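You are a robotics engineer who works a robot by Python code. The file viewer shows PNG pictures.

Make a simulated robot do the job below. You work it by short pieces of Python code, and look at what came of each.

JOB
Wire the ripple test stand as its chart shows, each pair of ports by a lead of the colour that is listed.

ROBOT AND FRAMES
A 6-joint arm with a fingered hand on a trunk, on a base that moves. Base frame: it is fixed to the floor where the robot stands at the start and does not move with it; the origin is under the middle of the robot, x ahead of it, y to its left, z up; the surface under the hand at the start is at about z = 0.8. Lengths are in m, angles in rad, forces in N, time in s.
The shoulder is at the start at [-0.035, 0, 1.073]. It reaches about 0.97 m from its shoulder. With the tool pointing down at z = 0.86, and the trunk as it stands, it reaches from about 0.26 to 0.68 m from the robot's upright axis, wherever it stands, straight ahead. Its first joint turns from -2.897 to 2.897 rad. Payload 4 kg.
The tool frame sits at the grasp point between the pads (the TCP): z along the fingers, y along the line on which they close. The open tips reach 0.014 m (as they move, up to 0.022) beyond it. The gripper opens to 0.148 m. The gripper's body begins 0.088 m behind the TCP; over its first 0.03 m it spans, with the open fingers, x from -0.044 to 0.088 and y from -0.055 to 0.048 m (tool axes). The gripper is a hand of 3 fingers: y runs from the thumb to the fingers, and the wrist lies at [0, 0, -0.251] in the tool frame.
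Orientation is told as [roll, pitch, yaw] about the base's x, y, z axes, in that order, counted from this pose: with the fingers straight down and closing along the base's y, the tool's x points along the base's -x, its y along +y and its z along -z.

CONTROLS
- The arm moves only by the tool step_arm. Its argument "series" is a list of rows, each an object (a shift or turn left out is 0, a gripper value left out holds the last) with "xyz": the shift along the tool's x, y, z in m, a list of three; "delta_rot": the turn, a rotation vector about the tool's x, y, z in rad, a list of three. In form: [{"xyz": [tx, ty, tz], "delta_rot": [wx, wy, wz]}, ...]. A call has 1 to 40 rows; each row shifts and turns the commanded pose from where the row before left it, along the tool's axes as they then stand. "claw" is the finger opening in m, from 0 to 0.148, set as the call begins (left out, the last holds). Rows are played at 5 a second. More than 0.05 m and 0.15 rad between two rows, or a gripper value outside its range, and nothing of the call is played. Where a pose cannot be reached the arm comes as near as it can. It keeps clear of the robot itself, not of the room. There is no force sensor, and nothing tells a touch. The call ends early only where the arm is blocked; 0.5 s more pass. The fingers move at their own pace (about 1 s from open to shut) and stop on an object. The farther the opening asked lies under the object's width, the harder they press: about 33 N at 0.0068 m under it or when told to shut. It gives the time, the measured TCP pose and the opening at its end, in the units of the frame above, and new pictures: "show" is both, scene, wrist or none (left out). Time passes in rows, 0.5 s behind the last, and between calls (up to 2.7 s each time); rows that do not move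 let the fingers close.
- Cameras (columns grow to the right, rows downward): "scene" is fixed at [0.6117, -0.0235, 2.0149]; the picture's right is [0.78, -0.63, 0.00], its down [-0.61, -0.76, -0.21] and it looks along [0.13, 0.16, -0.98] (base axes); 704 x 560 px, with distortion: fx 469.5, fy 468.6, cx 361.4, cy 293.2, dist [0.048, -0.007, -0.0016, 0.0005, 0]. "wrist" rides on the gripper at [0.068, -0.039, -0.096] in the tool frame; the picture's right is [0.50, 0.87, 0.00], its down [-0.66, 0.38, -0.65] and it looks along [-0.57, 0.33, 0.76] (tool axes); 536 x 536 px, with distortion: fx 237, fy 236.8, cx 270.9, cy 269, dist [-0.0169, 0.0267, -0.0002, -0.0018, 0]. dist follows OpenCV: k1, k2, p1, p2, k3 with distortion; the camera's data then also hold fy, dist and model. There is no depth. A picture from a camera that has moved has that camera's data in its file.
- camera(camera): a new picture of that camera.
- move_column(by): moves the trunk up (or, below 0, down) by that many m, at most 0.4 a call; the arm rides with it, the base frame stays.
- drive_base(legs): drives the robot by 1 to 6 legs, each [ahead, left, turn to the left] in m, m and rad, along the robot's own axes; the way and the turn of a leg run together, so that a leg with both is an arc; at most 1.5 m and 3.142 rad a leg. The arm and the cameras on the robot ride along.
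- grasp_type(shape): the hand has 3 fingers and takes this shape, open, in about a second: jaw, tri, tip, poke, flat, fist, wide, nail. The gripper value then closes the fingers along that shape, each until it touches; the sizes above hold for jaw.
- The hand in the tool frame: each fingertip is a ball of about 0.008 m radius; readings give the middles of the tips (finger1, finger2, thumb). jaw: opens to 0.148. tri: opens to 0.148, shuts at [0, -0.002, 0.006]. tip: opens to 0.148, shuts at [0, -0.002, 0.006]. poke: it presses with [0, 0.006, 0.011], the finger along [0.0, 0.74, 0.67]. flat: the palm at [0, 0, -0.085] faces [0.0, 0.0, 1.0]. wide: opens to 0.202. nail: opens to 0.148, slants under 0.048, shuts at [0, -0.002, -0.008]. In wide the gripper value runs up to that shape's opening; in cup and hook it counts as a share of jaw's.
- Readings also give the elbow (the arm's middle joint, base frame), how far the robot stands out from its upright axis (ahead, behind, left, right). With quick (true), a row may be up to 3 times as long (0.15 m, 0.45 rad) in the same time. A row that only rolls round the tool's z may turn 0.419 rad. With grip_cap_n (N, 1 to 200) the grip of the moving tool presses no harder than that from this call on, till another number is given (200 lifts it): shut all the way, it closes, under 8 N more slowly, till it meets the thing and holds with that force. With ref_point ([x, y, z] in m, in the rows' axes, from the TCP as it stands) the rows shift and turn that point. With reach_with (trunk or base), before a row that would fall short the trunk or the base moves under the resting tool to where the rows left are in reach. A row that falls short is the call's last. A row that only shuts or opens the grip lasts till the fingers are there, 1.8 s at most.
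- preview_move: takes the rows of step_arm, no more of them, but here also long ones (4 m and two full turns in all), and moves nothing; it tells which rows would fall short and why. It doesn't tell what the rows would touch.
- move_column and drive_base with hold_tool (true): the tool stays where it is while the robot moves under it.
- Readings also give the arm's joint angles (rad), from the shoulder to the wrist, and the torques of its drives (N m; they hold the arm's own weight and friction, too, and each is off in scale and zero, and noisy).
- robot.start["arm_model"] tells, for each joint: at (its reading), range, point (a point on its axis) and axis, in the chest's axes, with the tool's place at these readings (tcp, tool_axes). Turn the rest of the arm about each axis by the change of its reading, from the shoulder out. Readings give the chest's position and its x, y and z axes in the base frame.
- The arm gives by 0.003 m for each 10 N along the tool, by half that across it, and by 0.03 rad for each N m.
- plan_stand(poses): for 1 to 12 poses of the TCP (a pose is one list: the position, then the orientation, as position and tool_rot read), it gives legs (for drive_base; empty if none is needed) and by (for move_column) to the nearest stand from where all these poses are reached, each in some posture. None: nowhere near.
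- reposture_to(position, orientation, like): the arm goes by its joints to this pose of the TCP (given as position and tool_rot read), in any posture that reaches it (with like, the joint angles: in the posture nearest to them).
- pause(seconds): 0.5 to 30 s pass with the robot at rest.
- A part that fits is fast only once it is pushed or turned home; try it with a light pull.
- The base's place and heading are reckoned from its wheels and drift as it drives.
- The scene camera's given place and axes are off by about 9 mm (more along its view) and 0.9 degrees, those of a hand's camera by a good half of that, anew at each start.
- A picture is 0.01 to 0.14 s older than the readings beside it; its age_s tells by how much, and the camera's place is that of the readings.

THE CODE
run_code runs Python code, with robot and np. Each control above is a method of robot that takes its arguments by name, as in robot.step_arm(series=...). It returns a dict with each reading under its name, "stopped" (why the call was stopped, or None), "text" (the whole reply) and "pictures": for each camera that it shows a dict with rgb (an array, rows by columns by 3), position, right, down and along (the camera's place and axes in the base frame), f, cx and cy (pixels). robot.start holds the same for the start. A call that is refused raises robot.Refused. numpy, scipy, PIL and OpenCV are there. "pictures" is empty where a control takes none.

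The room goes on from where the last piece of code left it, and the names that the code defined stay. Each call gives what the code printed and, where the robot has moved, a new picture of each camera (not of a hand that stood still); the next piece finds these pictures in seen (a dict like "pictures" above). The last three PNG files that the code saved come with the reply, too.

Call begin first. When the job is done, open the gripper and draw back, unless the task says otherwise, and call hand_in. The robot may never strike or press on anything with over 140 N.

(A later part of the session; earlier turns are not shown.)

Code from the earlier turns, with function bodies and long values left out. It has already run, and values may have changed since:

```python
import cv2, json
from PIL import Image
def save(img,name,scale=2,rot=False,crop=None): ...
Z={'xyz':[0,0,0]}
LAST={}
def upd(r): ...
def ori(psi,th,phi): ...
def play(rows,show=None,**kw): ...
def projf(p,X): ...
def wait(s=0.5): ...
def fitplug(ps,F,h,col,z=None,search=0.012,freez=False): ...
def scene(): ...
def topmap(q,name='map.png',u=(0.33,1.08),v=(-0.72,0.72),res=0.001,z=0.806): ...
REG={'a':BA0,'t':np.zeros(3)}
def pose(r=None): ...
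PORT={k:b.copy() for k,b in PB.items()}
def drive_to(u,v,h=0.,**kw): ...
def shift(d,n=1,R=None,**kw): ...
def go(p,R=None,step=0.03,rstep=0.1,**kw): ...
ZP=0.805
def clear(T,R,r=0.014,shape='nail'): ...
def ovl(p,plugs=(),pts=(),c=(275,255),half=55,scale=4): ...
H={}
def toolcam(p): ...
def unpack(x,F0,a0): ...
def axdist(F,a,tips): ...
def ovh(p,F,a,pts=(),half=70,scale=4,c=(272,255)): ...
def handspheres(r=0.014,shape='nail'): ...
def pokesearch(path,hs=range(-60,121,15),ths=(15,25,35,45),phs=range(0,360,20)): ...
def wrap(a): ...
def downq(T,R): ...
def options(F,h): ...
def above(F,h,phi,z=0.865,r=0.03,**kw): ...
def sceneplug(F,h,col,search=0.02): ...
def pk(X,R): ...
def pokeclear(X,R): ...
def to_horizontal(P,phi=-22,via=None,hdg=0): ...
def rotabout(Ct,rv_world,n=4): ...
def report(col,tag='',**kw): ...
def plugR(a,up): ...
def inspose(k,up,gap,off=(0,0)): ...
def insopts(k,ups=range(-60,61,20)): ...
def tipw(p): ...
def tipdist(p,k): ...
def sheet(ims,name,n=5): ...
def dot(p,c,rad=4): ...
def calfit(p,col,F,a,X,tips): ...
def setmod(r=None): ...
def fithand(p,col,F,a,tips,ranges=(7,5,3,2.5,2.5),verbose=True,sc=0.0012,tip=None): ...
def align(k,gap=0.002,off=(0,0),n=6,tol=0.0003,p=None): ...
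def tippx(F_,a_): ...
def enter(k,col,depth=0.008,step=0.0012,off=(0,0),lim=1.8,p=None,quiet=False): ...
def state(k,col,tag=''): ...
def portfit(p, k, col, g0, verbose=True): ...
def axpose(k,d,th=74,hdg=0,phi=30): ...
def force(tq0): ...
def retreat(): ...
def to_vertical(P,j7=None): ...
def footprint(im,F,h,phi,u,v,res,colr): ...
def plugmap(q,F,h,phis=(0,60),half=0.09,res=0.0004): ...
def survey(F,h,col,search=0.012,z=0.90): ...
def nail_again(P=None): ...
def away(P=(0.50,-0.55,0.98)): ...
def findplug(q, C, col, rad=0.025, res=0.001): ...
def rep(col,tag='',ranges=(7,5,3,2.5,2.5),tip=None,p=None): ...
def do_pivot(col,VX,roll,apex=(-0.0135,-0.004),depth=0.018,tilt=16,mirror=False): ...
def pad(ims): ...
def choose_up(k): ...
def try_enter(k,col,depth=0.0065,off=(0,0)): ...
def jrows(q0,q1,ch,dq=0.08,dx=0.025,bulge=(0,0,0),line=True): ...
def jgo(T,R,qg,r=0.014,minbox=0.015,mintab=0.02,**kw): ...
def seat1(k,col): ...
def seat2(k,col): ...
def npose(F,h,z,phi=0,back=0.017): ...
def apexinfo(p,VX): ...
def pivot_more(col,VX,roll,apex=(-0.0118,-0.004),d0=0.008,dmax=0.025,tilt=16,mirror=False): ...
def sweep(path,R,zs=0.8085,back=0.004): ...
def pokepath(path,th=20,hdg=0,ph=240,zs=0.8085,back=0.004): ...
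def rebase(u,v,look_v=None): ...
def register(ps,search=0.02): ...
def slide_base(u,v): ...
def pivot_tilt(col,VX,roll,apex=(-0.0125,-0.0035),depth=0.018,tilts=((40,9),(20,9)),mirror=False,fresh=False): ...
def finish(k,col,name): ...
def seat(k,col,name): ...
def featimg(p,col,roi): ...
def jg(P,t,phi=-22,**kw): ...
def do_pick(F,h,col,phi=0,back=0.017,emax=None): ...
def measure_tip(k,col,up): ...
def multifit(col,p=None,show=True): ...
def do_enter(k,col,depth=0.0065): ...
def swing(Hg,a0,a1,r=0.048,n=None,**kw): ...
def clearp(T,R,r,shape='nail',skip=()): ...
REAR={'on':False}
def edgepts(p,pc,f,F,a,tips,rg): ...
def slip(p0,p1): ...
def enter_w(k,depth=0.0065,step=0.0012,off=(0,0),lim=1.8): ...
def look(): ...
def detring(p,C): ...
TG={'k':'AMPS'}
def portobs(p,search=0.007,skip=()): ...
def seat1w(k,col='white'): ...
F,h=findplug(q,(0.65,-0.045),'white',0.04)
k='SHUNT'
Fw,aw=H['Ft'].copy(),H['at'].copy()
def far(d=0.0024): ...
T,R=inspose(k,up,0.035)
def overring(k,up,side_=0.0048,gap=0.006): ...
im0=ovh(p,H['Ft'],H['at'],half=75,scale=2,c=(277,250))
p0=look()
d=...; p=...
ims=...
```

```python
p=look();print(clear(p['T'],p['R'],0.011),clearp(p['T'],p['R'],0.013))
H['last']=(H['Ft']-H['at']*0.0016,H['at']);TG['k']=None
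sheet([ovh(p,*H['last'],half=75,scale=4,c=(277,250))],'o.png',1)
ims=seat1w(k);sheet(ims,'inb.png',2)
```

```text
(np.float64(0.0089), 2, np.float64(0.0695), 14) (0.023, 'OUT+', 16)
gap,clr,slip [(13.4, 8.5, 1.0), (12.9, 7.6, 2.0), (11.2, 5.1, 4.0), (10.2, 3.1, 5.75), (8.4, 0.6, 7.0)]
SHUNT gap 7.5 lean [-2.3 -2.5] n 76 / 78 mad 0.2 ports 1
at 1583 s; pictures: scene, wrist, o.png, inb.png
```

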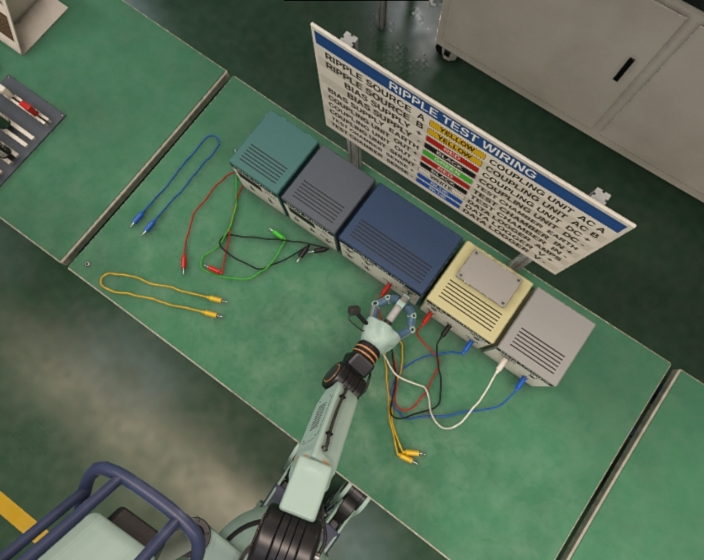

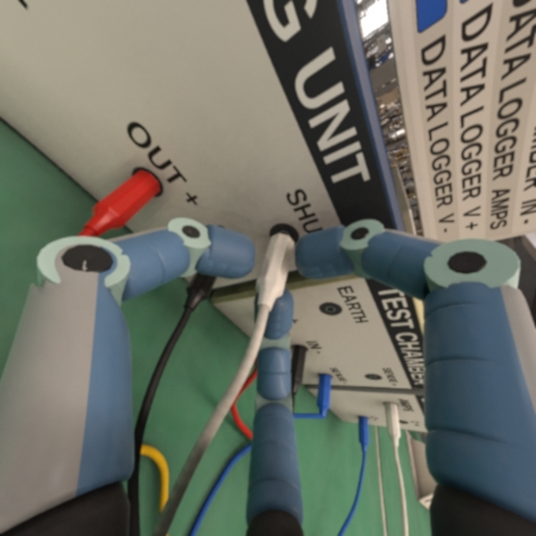

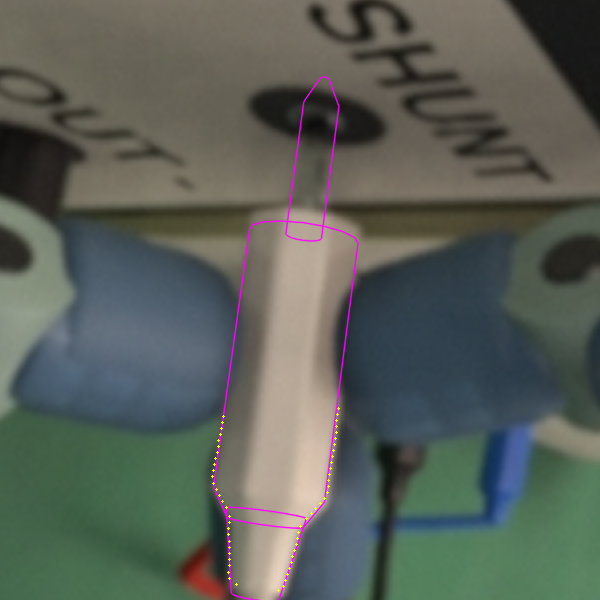

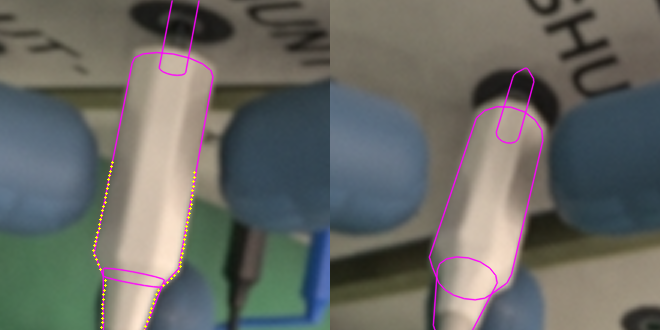

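```python
ims=seat2(k,'white');sheet(ims,'inb.png',4);retreat();REAR['on']=False
to_vertical([0.58,0.0,0.97]);q=scene()
topmap(q,'map.png',u=(0.38,0.87),v=(-0.62,0.05),res=0.0005)
```

```text
push (moved,F) [(1.0, 4), (1.4, 4), (3.1, 8), (4.1, 10), (7.0, 9), (8.1, 13), (8.6, 13), (8.9, 17)] g0 7.5 clr 0.0063
pull 6.6 [-9.   0.2  0.9]
at 1601 s; pictures: scene, wrist, inb.png, map.png
```

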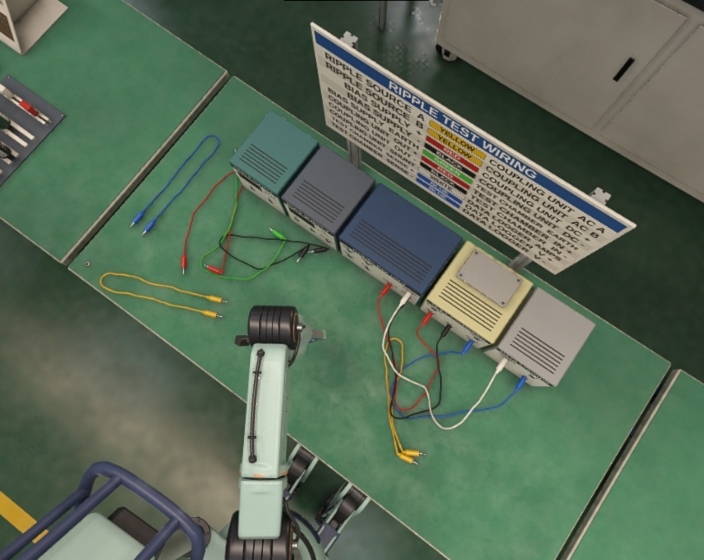

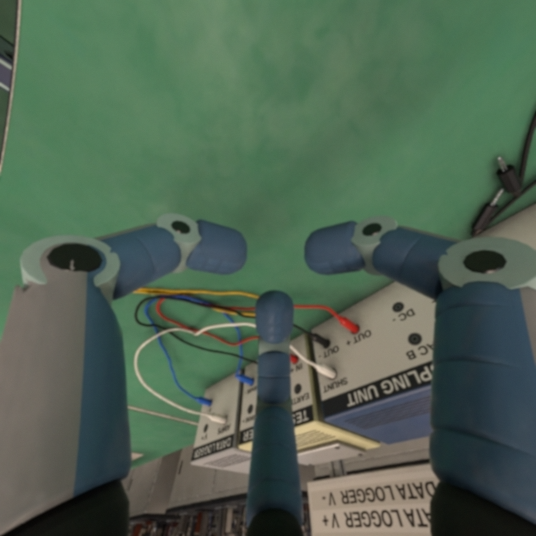

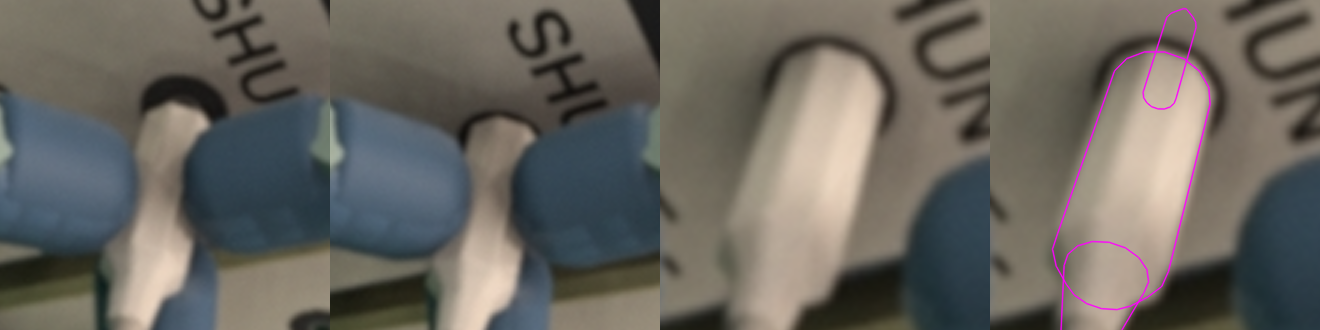

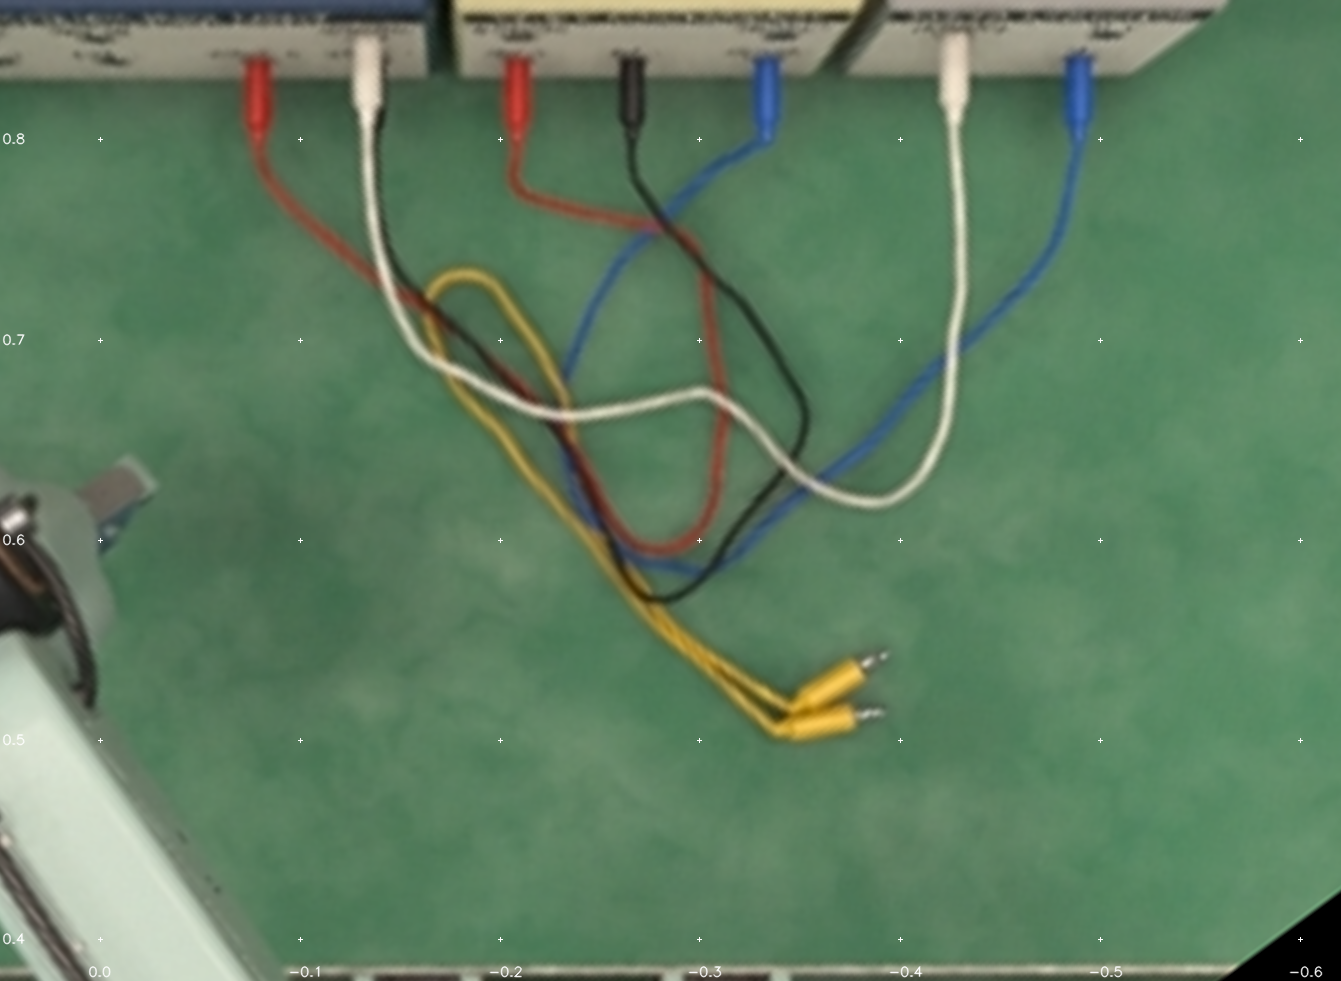

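```python
pokepath([(0.527,-0.391),(0.546,-0.384),(0.556,-0.372)],th=20,hdg=0,ph=240,back=0.006)
swing((0.504,-0.339),-58,-124,r=0.05)
T,R=pose();go([0.56,-0.12,0.95],R,0.03);q=scene()
F,h=findplug(q,(0.485,-0.355),'yellow',0.025);options(F,h)
Image.fromarray(plugmap(q,F,h,phis=(0,),half=0.12)).save('pm.png')
```

```text
Traceback (most recent call last):
  File "code152", line 1, in <module>
    pokepath([(0.527,-0.391),(0.546,-0.384),(0.556,-0.372)],th=20,hdg=0,ph=240,back=0.006)
    ~~~~~~~~^^^^^^^^^^^^^^^^^^^^^^^^^^^^^^^^^^^^^^^^^^^^^^^^^^^^^^^^^^^^^^^^^^^^^^^^^^^^^^
  File "code84", line 12, in pokepath
    q1,e=ik(pk([*x,0.809],R),R,q1,chest());assert e<1e-3 and abs(q1[6])<2.97,(x,q1,e)
                                                  ^^^^^^^^^^^^^^^^^^^^^^^^^^
AssertionError: ((0.527, -0.391), array([ 0.4744, -0.1756,  0.    ,  2.1709,  0.4385,  0.6529, -3.3831]), np.float64(2.9785165892685632e-08))
at 1603 s; pictures: scene, wrist
```

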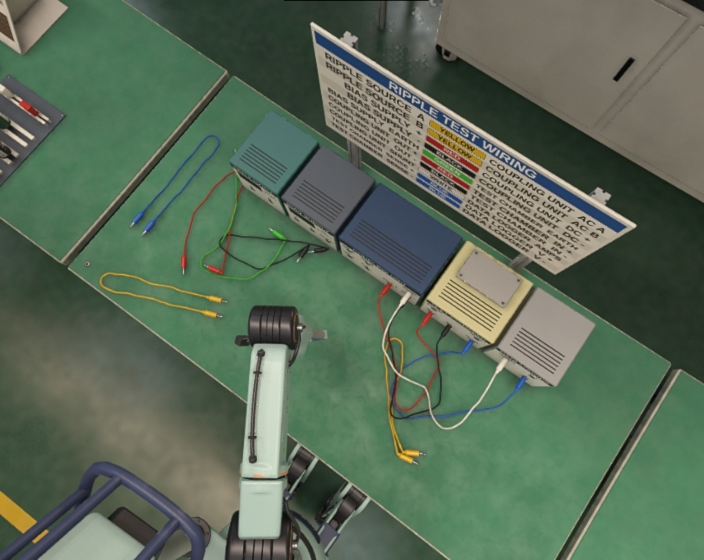

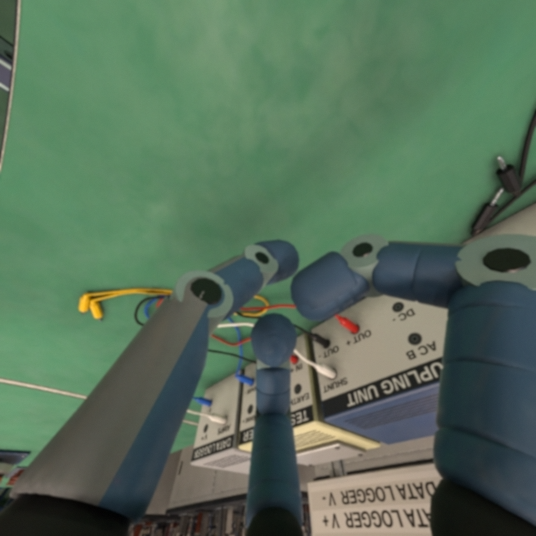

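```python
kw=dict(th=12,hdg=0,ph=190)
pokepath([(0.527,-0.391),(0.546,-0.384),(0.556,-0.372)],back=0.006,**kw)
swing((0.504,-0.339),-58,-124,r=0.05,**kw)
T,R=pose();go([0.56,-0.12,0.95],R,0.03);q=scene()
F,h=findplug(q,(0.485,-0.355),'yellow',0.025);options(F,h)
Image.fromarray(plugmap(q,F,h,phis=(0,),half=0.12)).save('pm.png')
```

```text
found [ 0.4829 -0.3654  0.805 ] -136 0.25
0 clear 0.2877 44 J7 -2.68 J4 1.95 err 0.0
60 clear 0.2524 42 J7 2.54 J4 1.92 err 0.0
180 clear 0.2683 4 J7 0.45 J4 1.92 err 0.0
240 clear 0.2877 44 J7 -0.59 J4 1.95 err 0.0
at 1627 s; pictures: scene, wrist, pm.png
```

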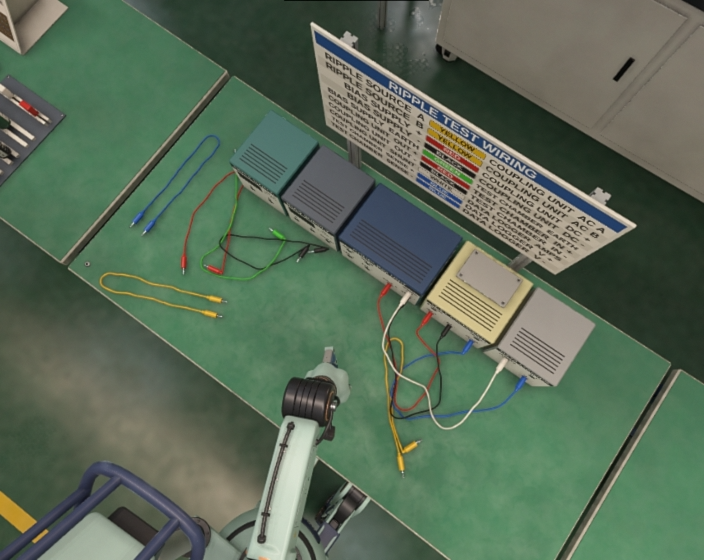

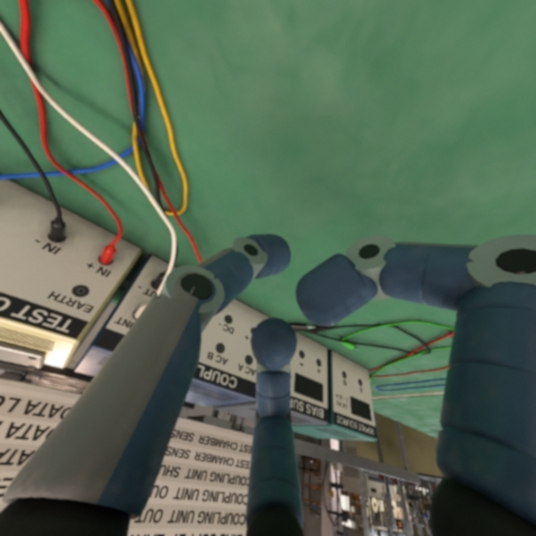

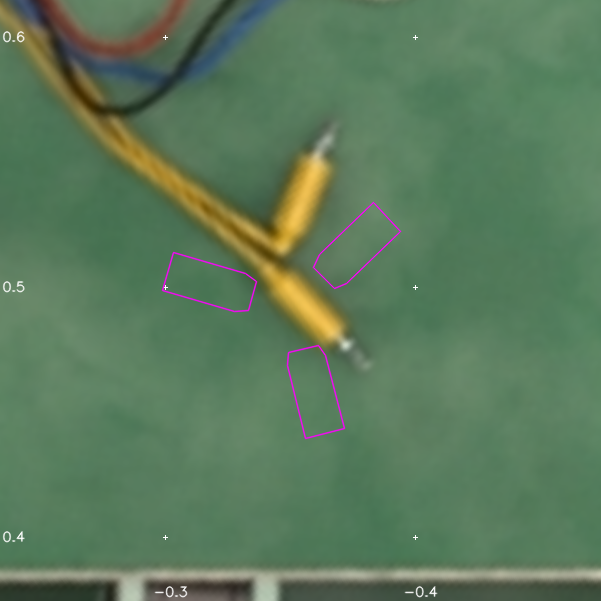

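```python
o=do_pick(F,h,'yellow',0,emax=0.3);shift([0,0,0.03],3);p=rep('yellow','held');o.append(ovh(p,H['Ft'],H['at'],half=55,scale=3,c=(275,258)));sheet(o,'pick.png',4)
T,R=pose();go([0.47,-0.24,0.87],R,0.015);go([0.52,-0.10,0.93],R,0.015);print(LAST['opening'],LAST['joint angles'])
save(scene()['rgb'],'s.png',3,crop=(230,270,560,500))
```

```text
plug [ 0.4783 -0.3667  0.805 ] -134.8 res 0.073 moved [-0.0046 -0.0013] ports 7 clear 0.2925
down [ 0.0008 -0.0013  0.0009] [ 0.0167 -0.0026 -0.0056]
held 0.0161 [[0.0108, 0.0074, -0.0096], [-0.0112, 0.0082, -0.009], [0.0002, -0.0173, -0.0083]]
held F [ 18.9  -5.  -10. ] beta 94 az -1 cross [24.  -5.2] ahead -5.0 mad 0.36 0.99 open 0.0158 ports 6
0.0158 [-0.459, -0.094, 0.0, 1.67, -0.115, 1.346, -1.888]
at 1646 s; pictures: scene, wrist, pick.png, s.png
```

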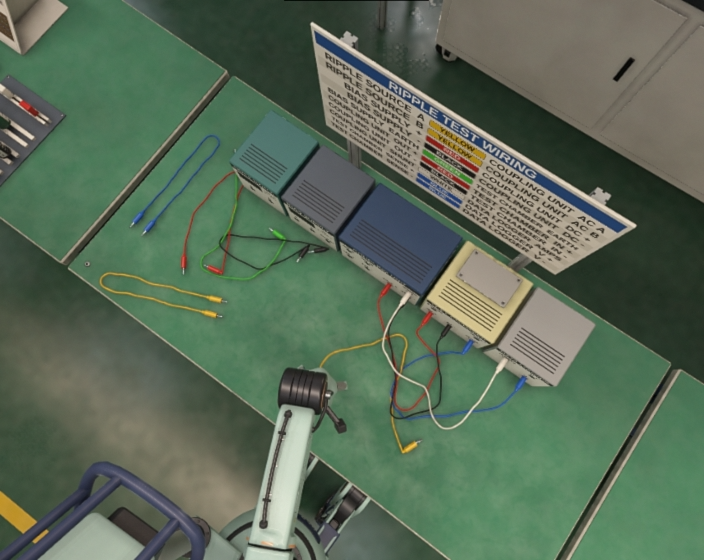

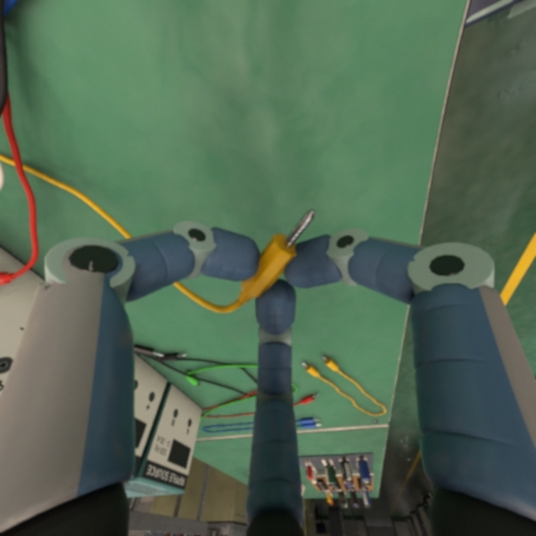

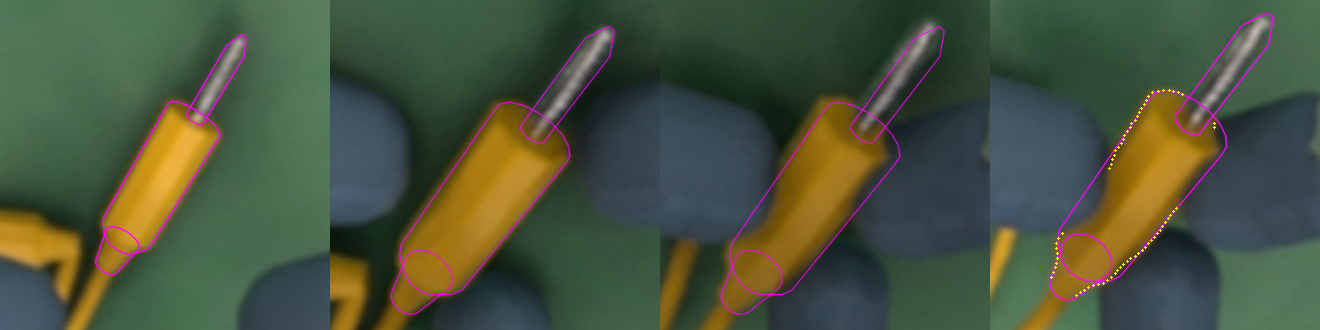

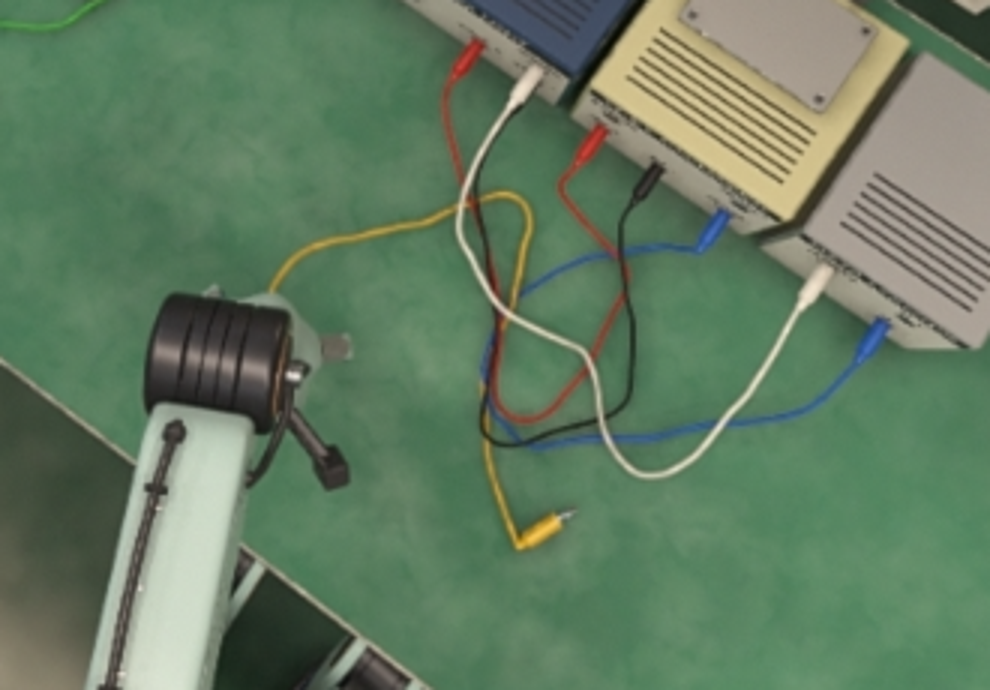

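```python
to_horizontal([0.67,-0.08,1.08],phi=-22,via=[0.60,-0.06,0.98]);ims=[]
for P,t in [((0.68,-0.08,1.20),98),((0.68,-0.09,1.30),102)]:
    go(P,ori(0,t,-22),0.012);wait();print(LAST['opening'],pose()[0]);ims.append(cv2.resize(scene()['rgb'][250:500,250:550],(900,750),interpolation=cv2.INTER_CUBIC))
Image.fromarray(np.hstack(ims)).save('s.png')
```

```text
0.0154 [ 0.6802 -0.0787  1.1984]
0.0151 [ 0.6804 -0.0907  1.3009]
at 1665 s; pictures: scene, wrist, s.png
```

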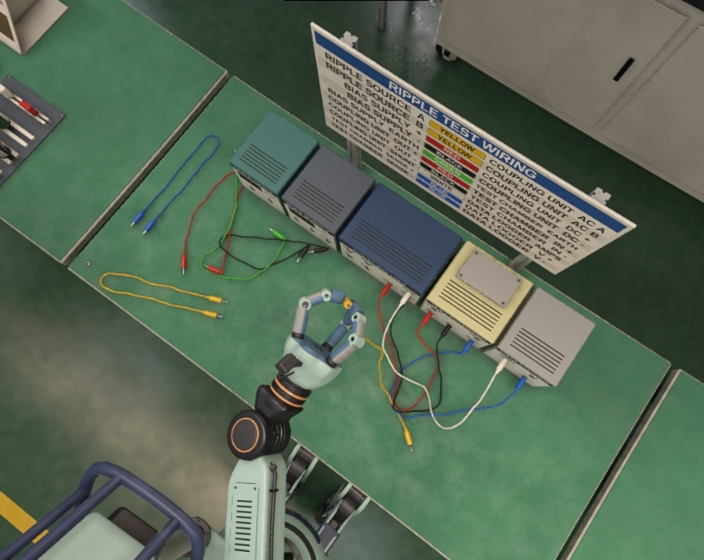

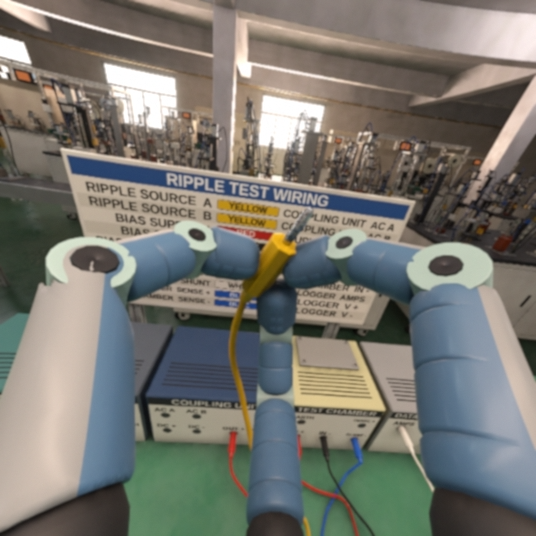

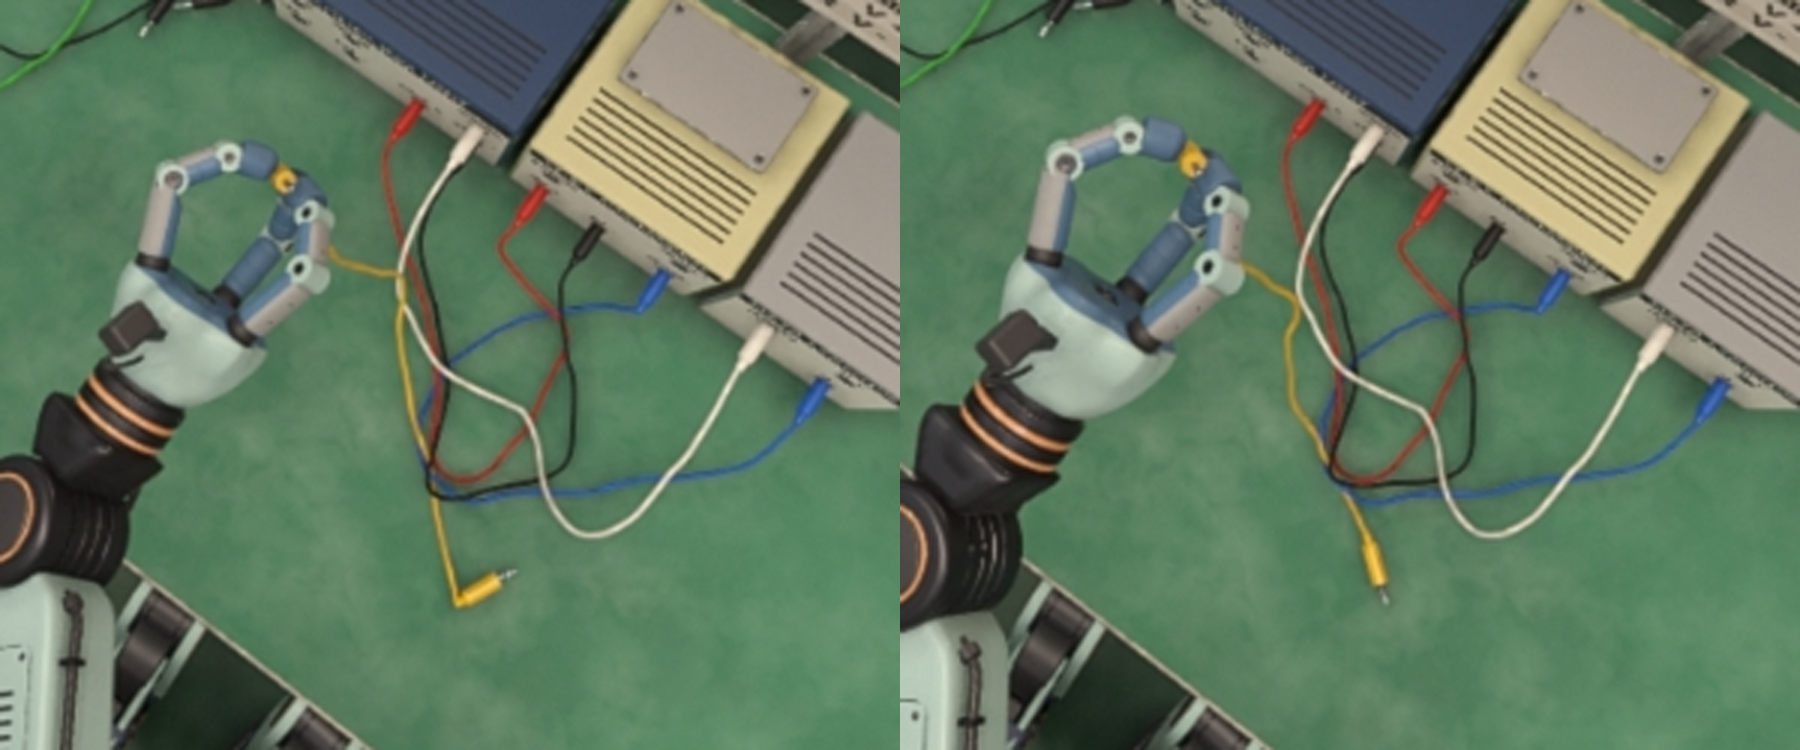

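```python
ims=[]
for P,t in [((0.68,-0.10,1.40),106),((0.675,-0.11,1.48),111),((0.67,-0.11,1.54),115)]:
    go(P,ori(0,t,-22),0.010);wait();print(LAST['opening'],pose()[0]);ims.append(cv2.resize(scene()['rgb'][250:500,250:550],(660,550),interpolation=cv2.INTER_CUBIC))
    if LAST['opening']<0.008: break
Image.fromarray(np.hstack(ims)).save('s.png')
```

```text
0.0151 [ 0.6809 -0.0993  1.3991]
0.0151 [ 0.6741 -0.1106  1.481 ]
0.0151 [ 0.6694 -0.1097  1.5389]
at 1673 s; pictures: scene, wrist, s.png
```

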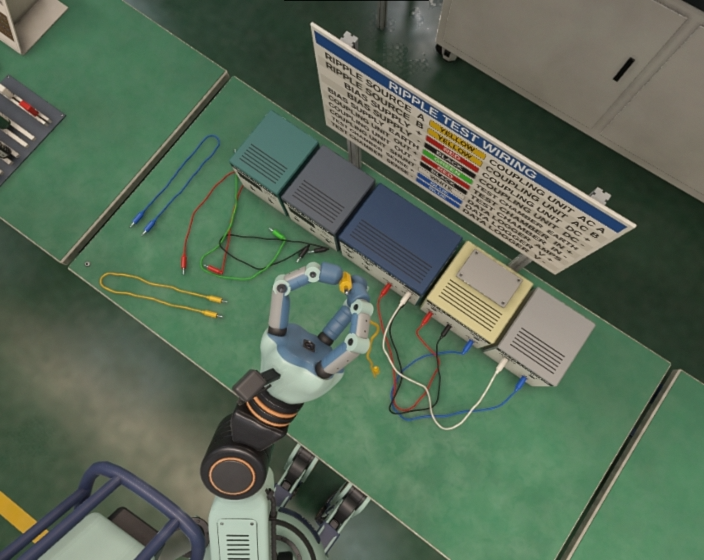

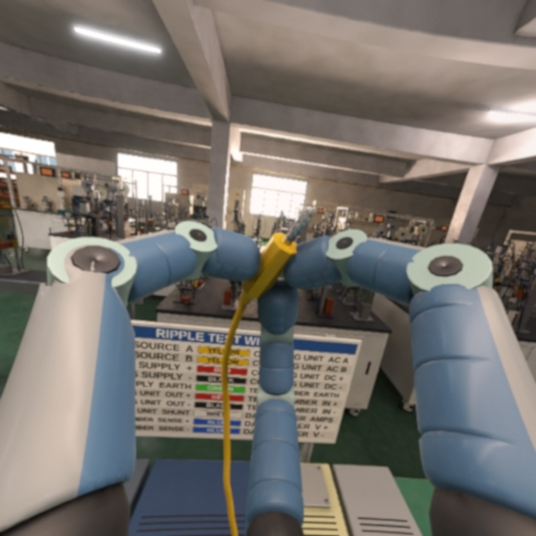

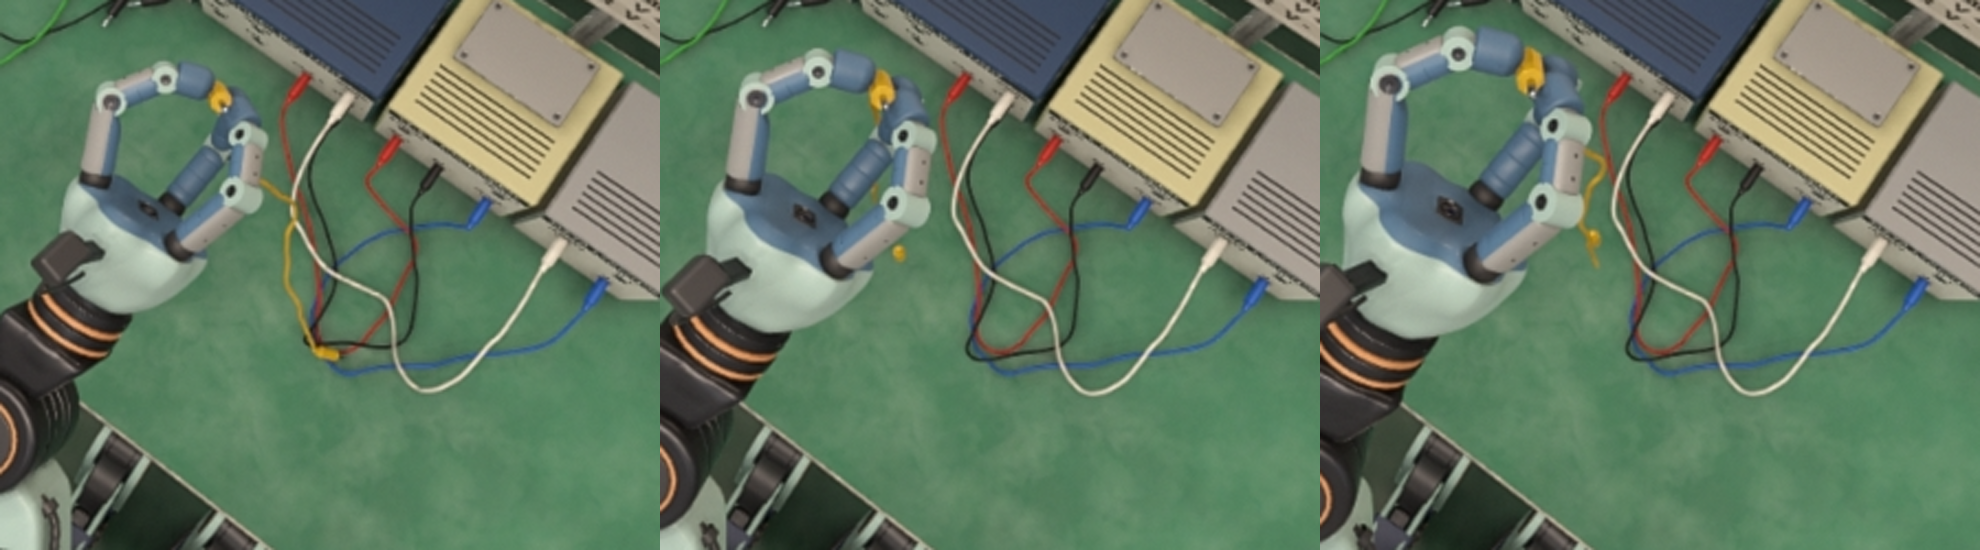

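```python
print(REG)
drive_to(-0.06,-0.17);pause_=robot.pause(seconds=2);upd(pause_);T,R=pose();print(T)
jg((0.48,T[1]-0.01,1.44),110)
drive_to(-0.06,-0.25);T,R=pose()
for P,t in [((0.48,T[1]-0.03,1.35),105),((0.48,-0.24,1.24),98),((0.48,-0.36,1.12),92),((0.48,-0.45,1.02),90)]:
    jg(P,t)
print(LAST['opening'],LAST['joint angles'])
```

```text
{'a': np.float64(0.24955809857096373), 't': array([0.0012, 0.0025, 0.    ])}
drive None [-0.059 -0.174 -0.011]
[ 0.4804 -0.0312  1.5394]
drive None [-0.06  -0.248 -0.002]
0.015 [0.672, -0.079, 0.0, 2.18, -0.791, -1.009, 2.641]
at 1693 s; pictures: scene, wrist
```

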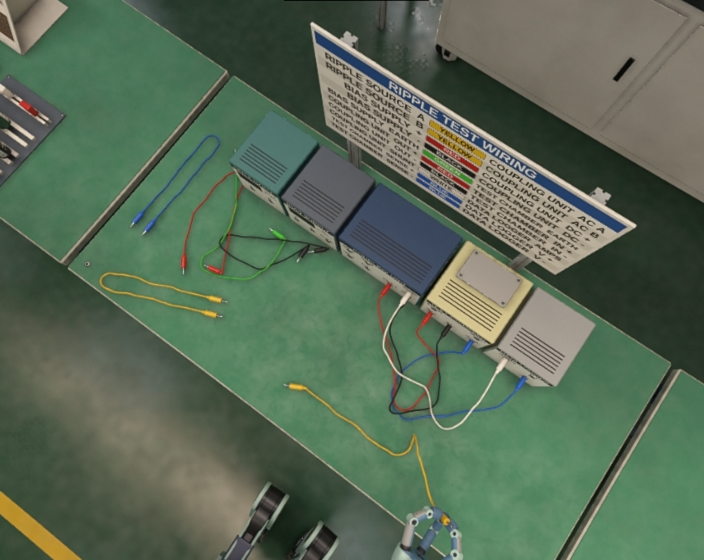

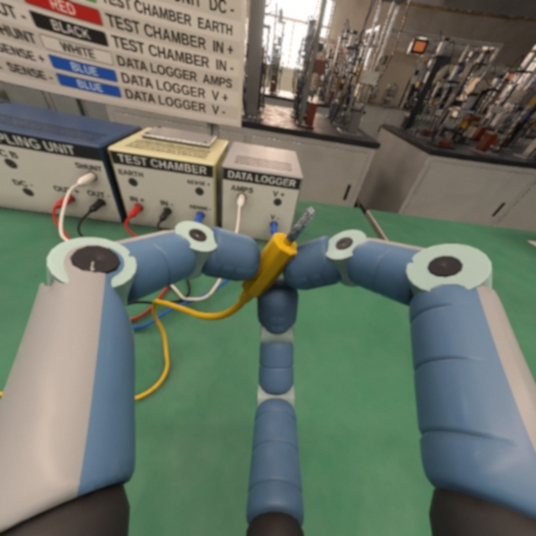

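```python
def put_down(P,h,phi=0,z=0.803):
    F=np.r_[P,ZP];T,R=npose(F,h,0.86,phi);q,e=downq(T,R);jgo(T,R,q,r=0.014,minbox=0.002,mintab=0.02)
    go(npose(F,h,0.815,phi)[0],R,0.015);go(npose(F,h,z,phi)[0],R,0.005);play([Z]*3,claw=0.030);shift([0,0,0.02],2);shift([0,0,0.06],2)
for hh in(-10,-30,-50): options(np.array([0.49,-0.6,ZP]),hh)
to_vertical([0.47,-0.54,0.92]);print(LAST['joint angles'])
put_down((0.50,-0.60),-30)
topmap(scene(),'map.png',u=(0.38,1.0),v=(-0.65,0.65),res=0.0008)
```

```text
0 clear 0.2629 42 J7 1.1 J4 0.71 err 0.0
60 clear 0.2991 4 J7 0.06 J4 0.74 err 0.0
180 clear 0.2991 10 J7 -2.03 J4 0.74 err 0.0
240 clear 0.3157 44 J7 -3.09 J4 0.71 err 0.0
0 clear 0.2626 42 J7 1.46 J4 0.74 err 0.0
60 clear 0.2881 42 J7 0.42 J4 0.74 err 0.0
180 clear 0.2954 10 J7 -1.67 J4 0.74 err 0.0
240 clear 0.3138 44 J7 -2.73 J4 0.74 err 0.0
0 clear 0.2714 42 J7 1.81 J4 0.74 err 0.0
60 clear 0.2622 42 J7 0.78 J4 0.72 err 0.0
180 clear 0.2976 10 J7 -1.31 J4 0.72 err 0.0
240 clear 0.3034 10 J7 -2.37 J4 0.74 err 0.0
[0.579, 0.508, 0.0, 0.791, 0.131, 1.635, 2.635]
at 1709 s; pictures: scene, wrist, map.png
```

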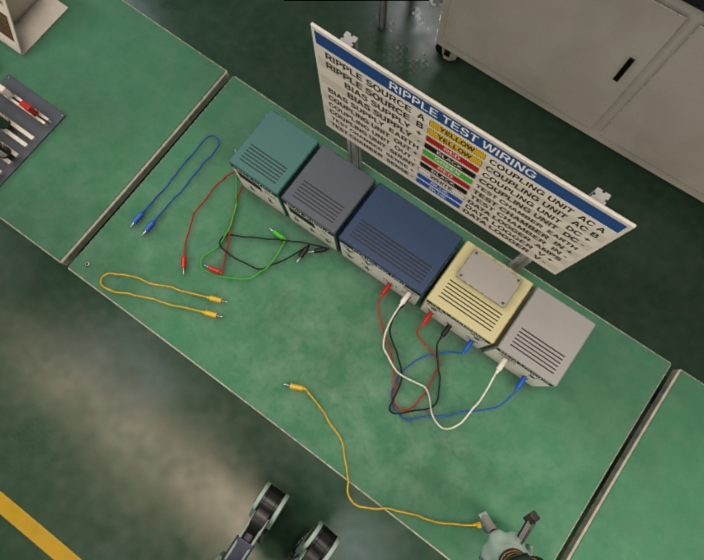

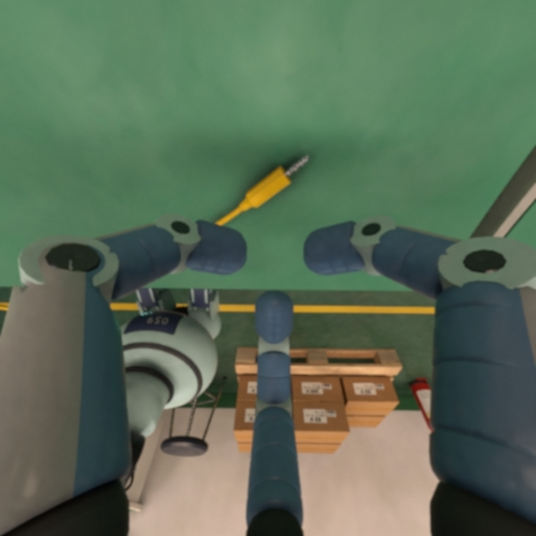

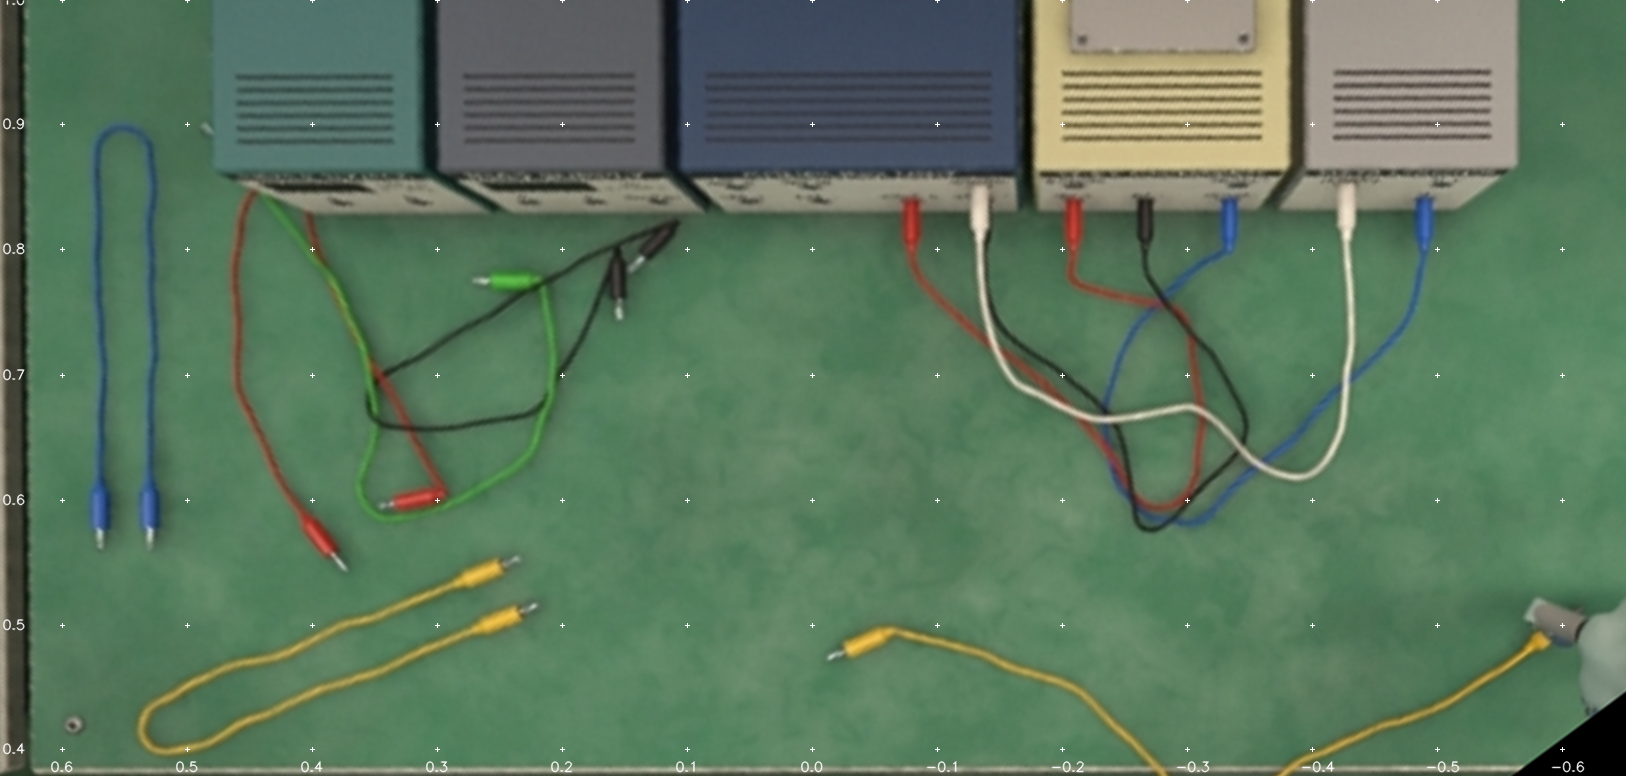

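```python
drive_to(0.03,-0.28);wait()
T,R=pose();go([0.52,-0.58,0.88],R,0.02);p=look()
F,h,e=fitplug(p,np.array([0.50,-0.60,ZP]),-40,'yellow',search=0.02);print(F,h,e)
o=do_pick(F,h,'yellow',0,emax=0.3);shift([0,0,0.015],2)
T,R=pose();go([0.57,-0.66,0.835],R,0.012);go([0.64,-0.655,0.83],R,0.012)
go([0.64,-0.655,0.803],R,0.006);play([Z]*3,claw=0.030);shift([0,0,0.02],2);shift([0,0,0.09],3);go([0.55,-0.45,0.96],R)
topmap(scene(),'map.png',u=(0.33,0.9),v=(-0.8,0.1),res=0.0007)
```

```text
drive None [ 0.026 -0.277 -0.006]
[ 0.5006 -0.6018  0.805 ] -52.12268341404162 0.06931331241242585
plug [ 0.5011 -0.6024  0.805 ] -52.1 res 0.061 moved [ 0.0006 -0.0006] ports 0 clear 0.2633
down [-0.0011  0.      0.0012] [ 0.0177 -0.0049 -0.0053]
held 0.0174 [[0.013, 0.0085, -0.0094], [-0.0139, 0.0081, -0.0095], [0.0002, -0.0164, -0.0086]]
Traceback (most recent call last):
  File "code159", line 5, in <module>
    T,R=pose();go([0.57,-0.66,0.835],R,0.012);go([0.64,-0.655,0.83],R,0.012)
                                              ~~^^^^^^^^^^^^^^^^^^^^^^^^^^^^
  File "code18", line 5, in go
    if m<0.02 or e>0.002 or s<0.15: raise RuntimeError(f'bad path q={q.round(2)} marg={m:.2f} err={e:.3f} sing={s:.2f}')
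                                    ^^^^^^^^^^^^^^^^^^^^^^^^^^^^^^^^^^^^^^^^^^^^^^^^^^^^^^^^^^^^^^^^^^^^^^^^^^^^^^^^^^^^
RuntimeError: bad path q=[0.6  0.83 0.   0.5  0.13 1.61 1.9 ] marg=0.26 err=0.300 sing=1.60
at 1722 s; pictures: scene, wrist
```

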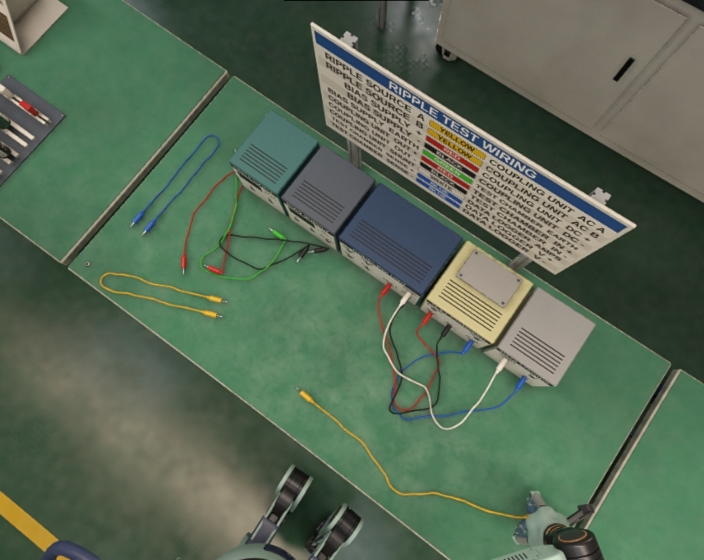

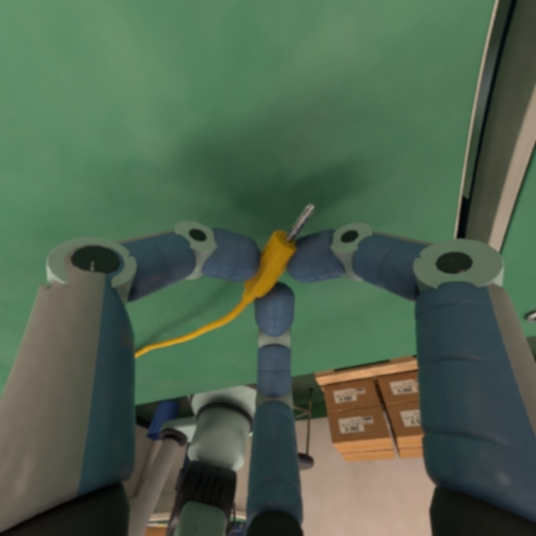

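```python
T,R=pose();go([T[0],T[1],0.803],R,0.006);play([Z]*3,claw=0.030);shift([0,0,0.02],2);shift([0,0,0.07],3);go([0.52,-0.45,0.97],R)
above(np.array([0.53,-0.25,ZP]),30,0,z=0.97)
rebase(0.129,0.33);q=scene()
topmap(q,'map.png',u=(0.38,1.0),v=(-0.65,0.65),res=0.0008)
F,h=findplug(q,(0.595,0.531),'blue',0.018);options(F,h)
```

```text
drive None [ 0.135  0.323 -0.01 ]
reg [8, 5] [-0.0071  0.0011  0.0019] cost 2.5
found [0.5966 0.5301 0.805 ] -90 0.62
0 clear 0.1869 42 J7 -2.62 J4 1.48 err 0.0
60 clear 0.1841 42 J7 2.61 J4 1.44 err 0.0
180 clear 0.2136 10 J7 0.52 J4 1.44 err 0.0
240 clear 0.2229 10 J7 -0.52 J4 1.48 err 0.0
at 1751 s; pictures: scene, wrist, map.png
```

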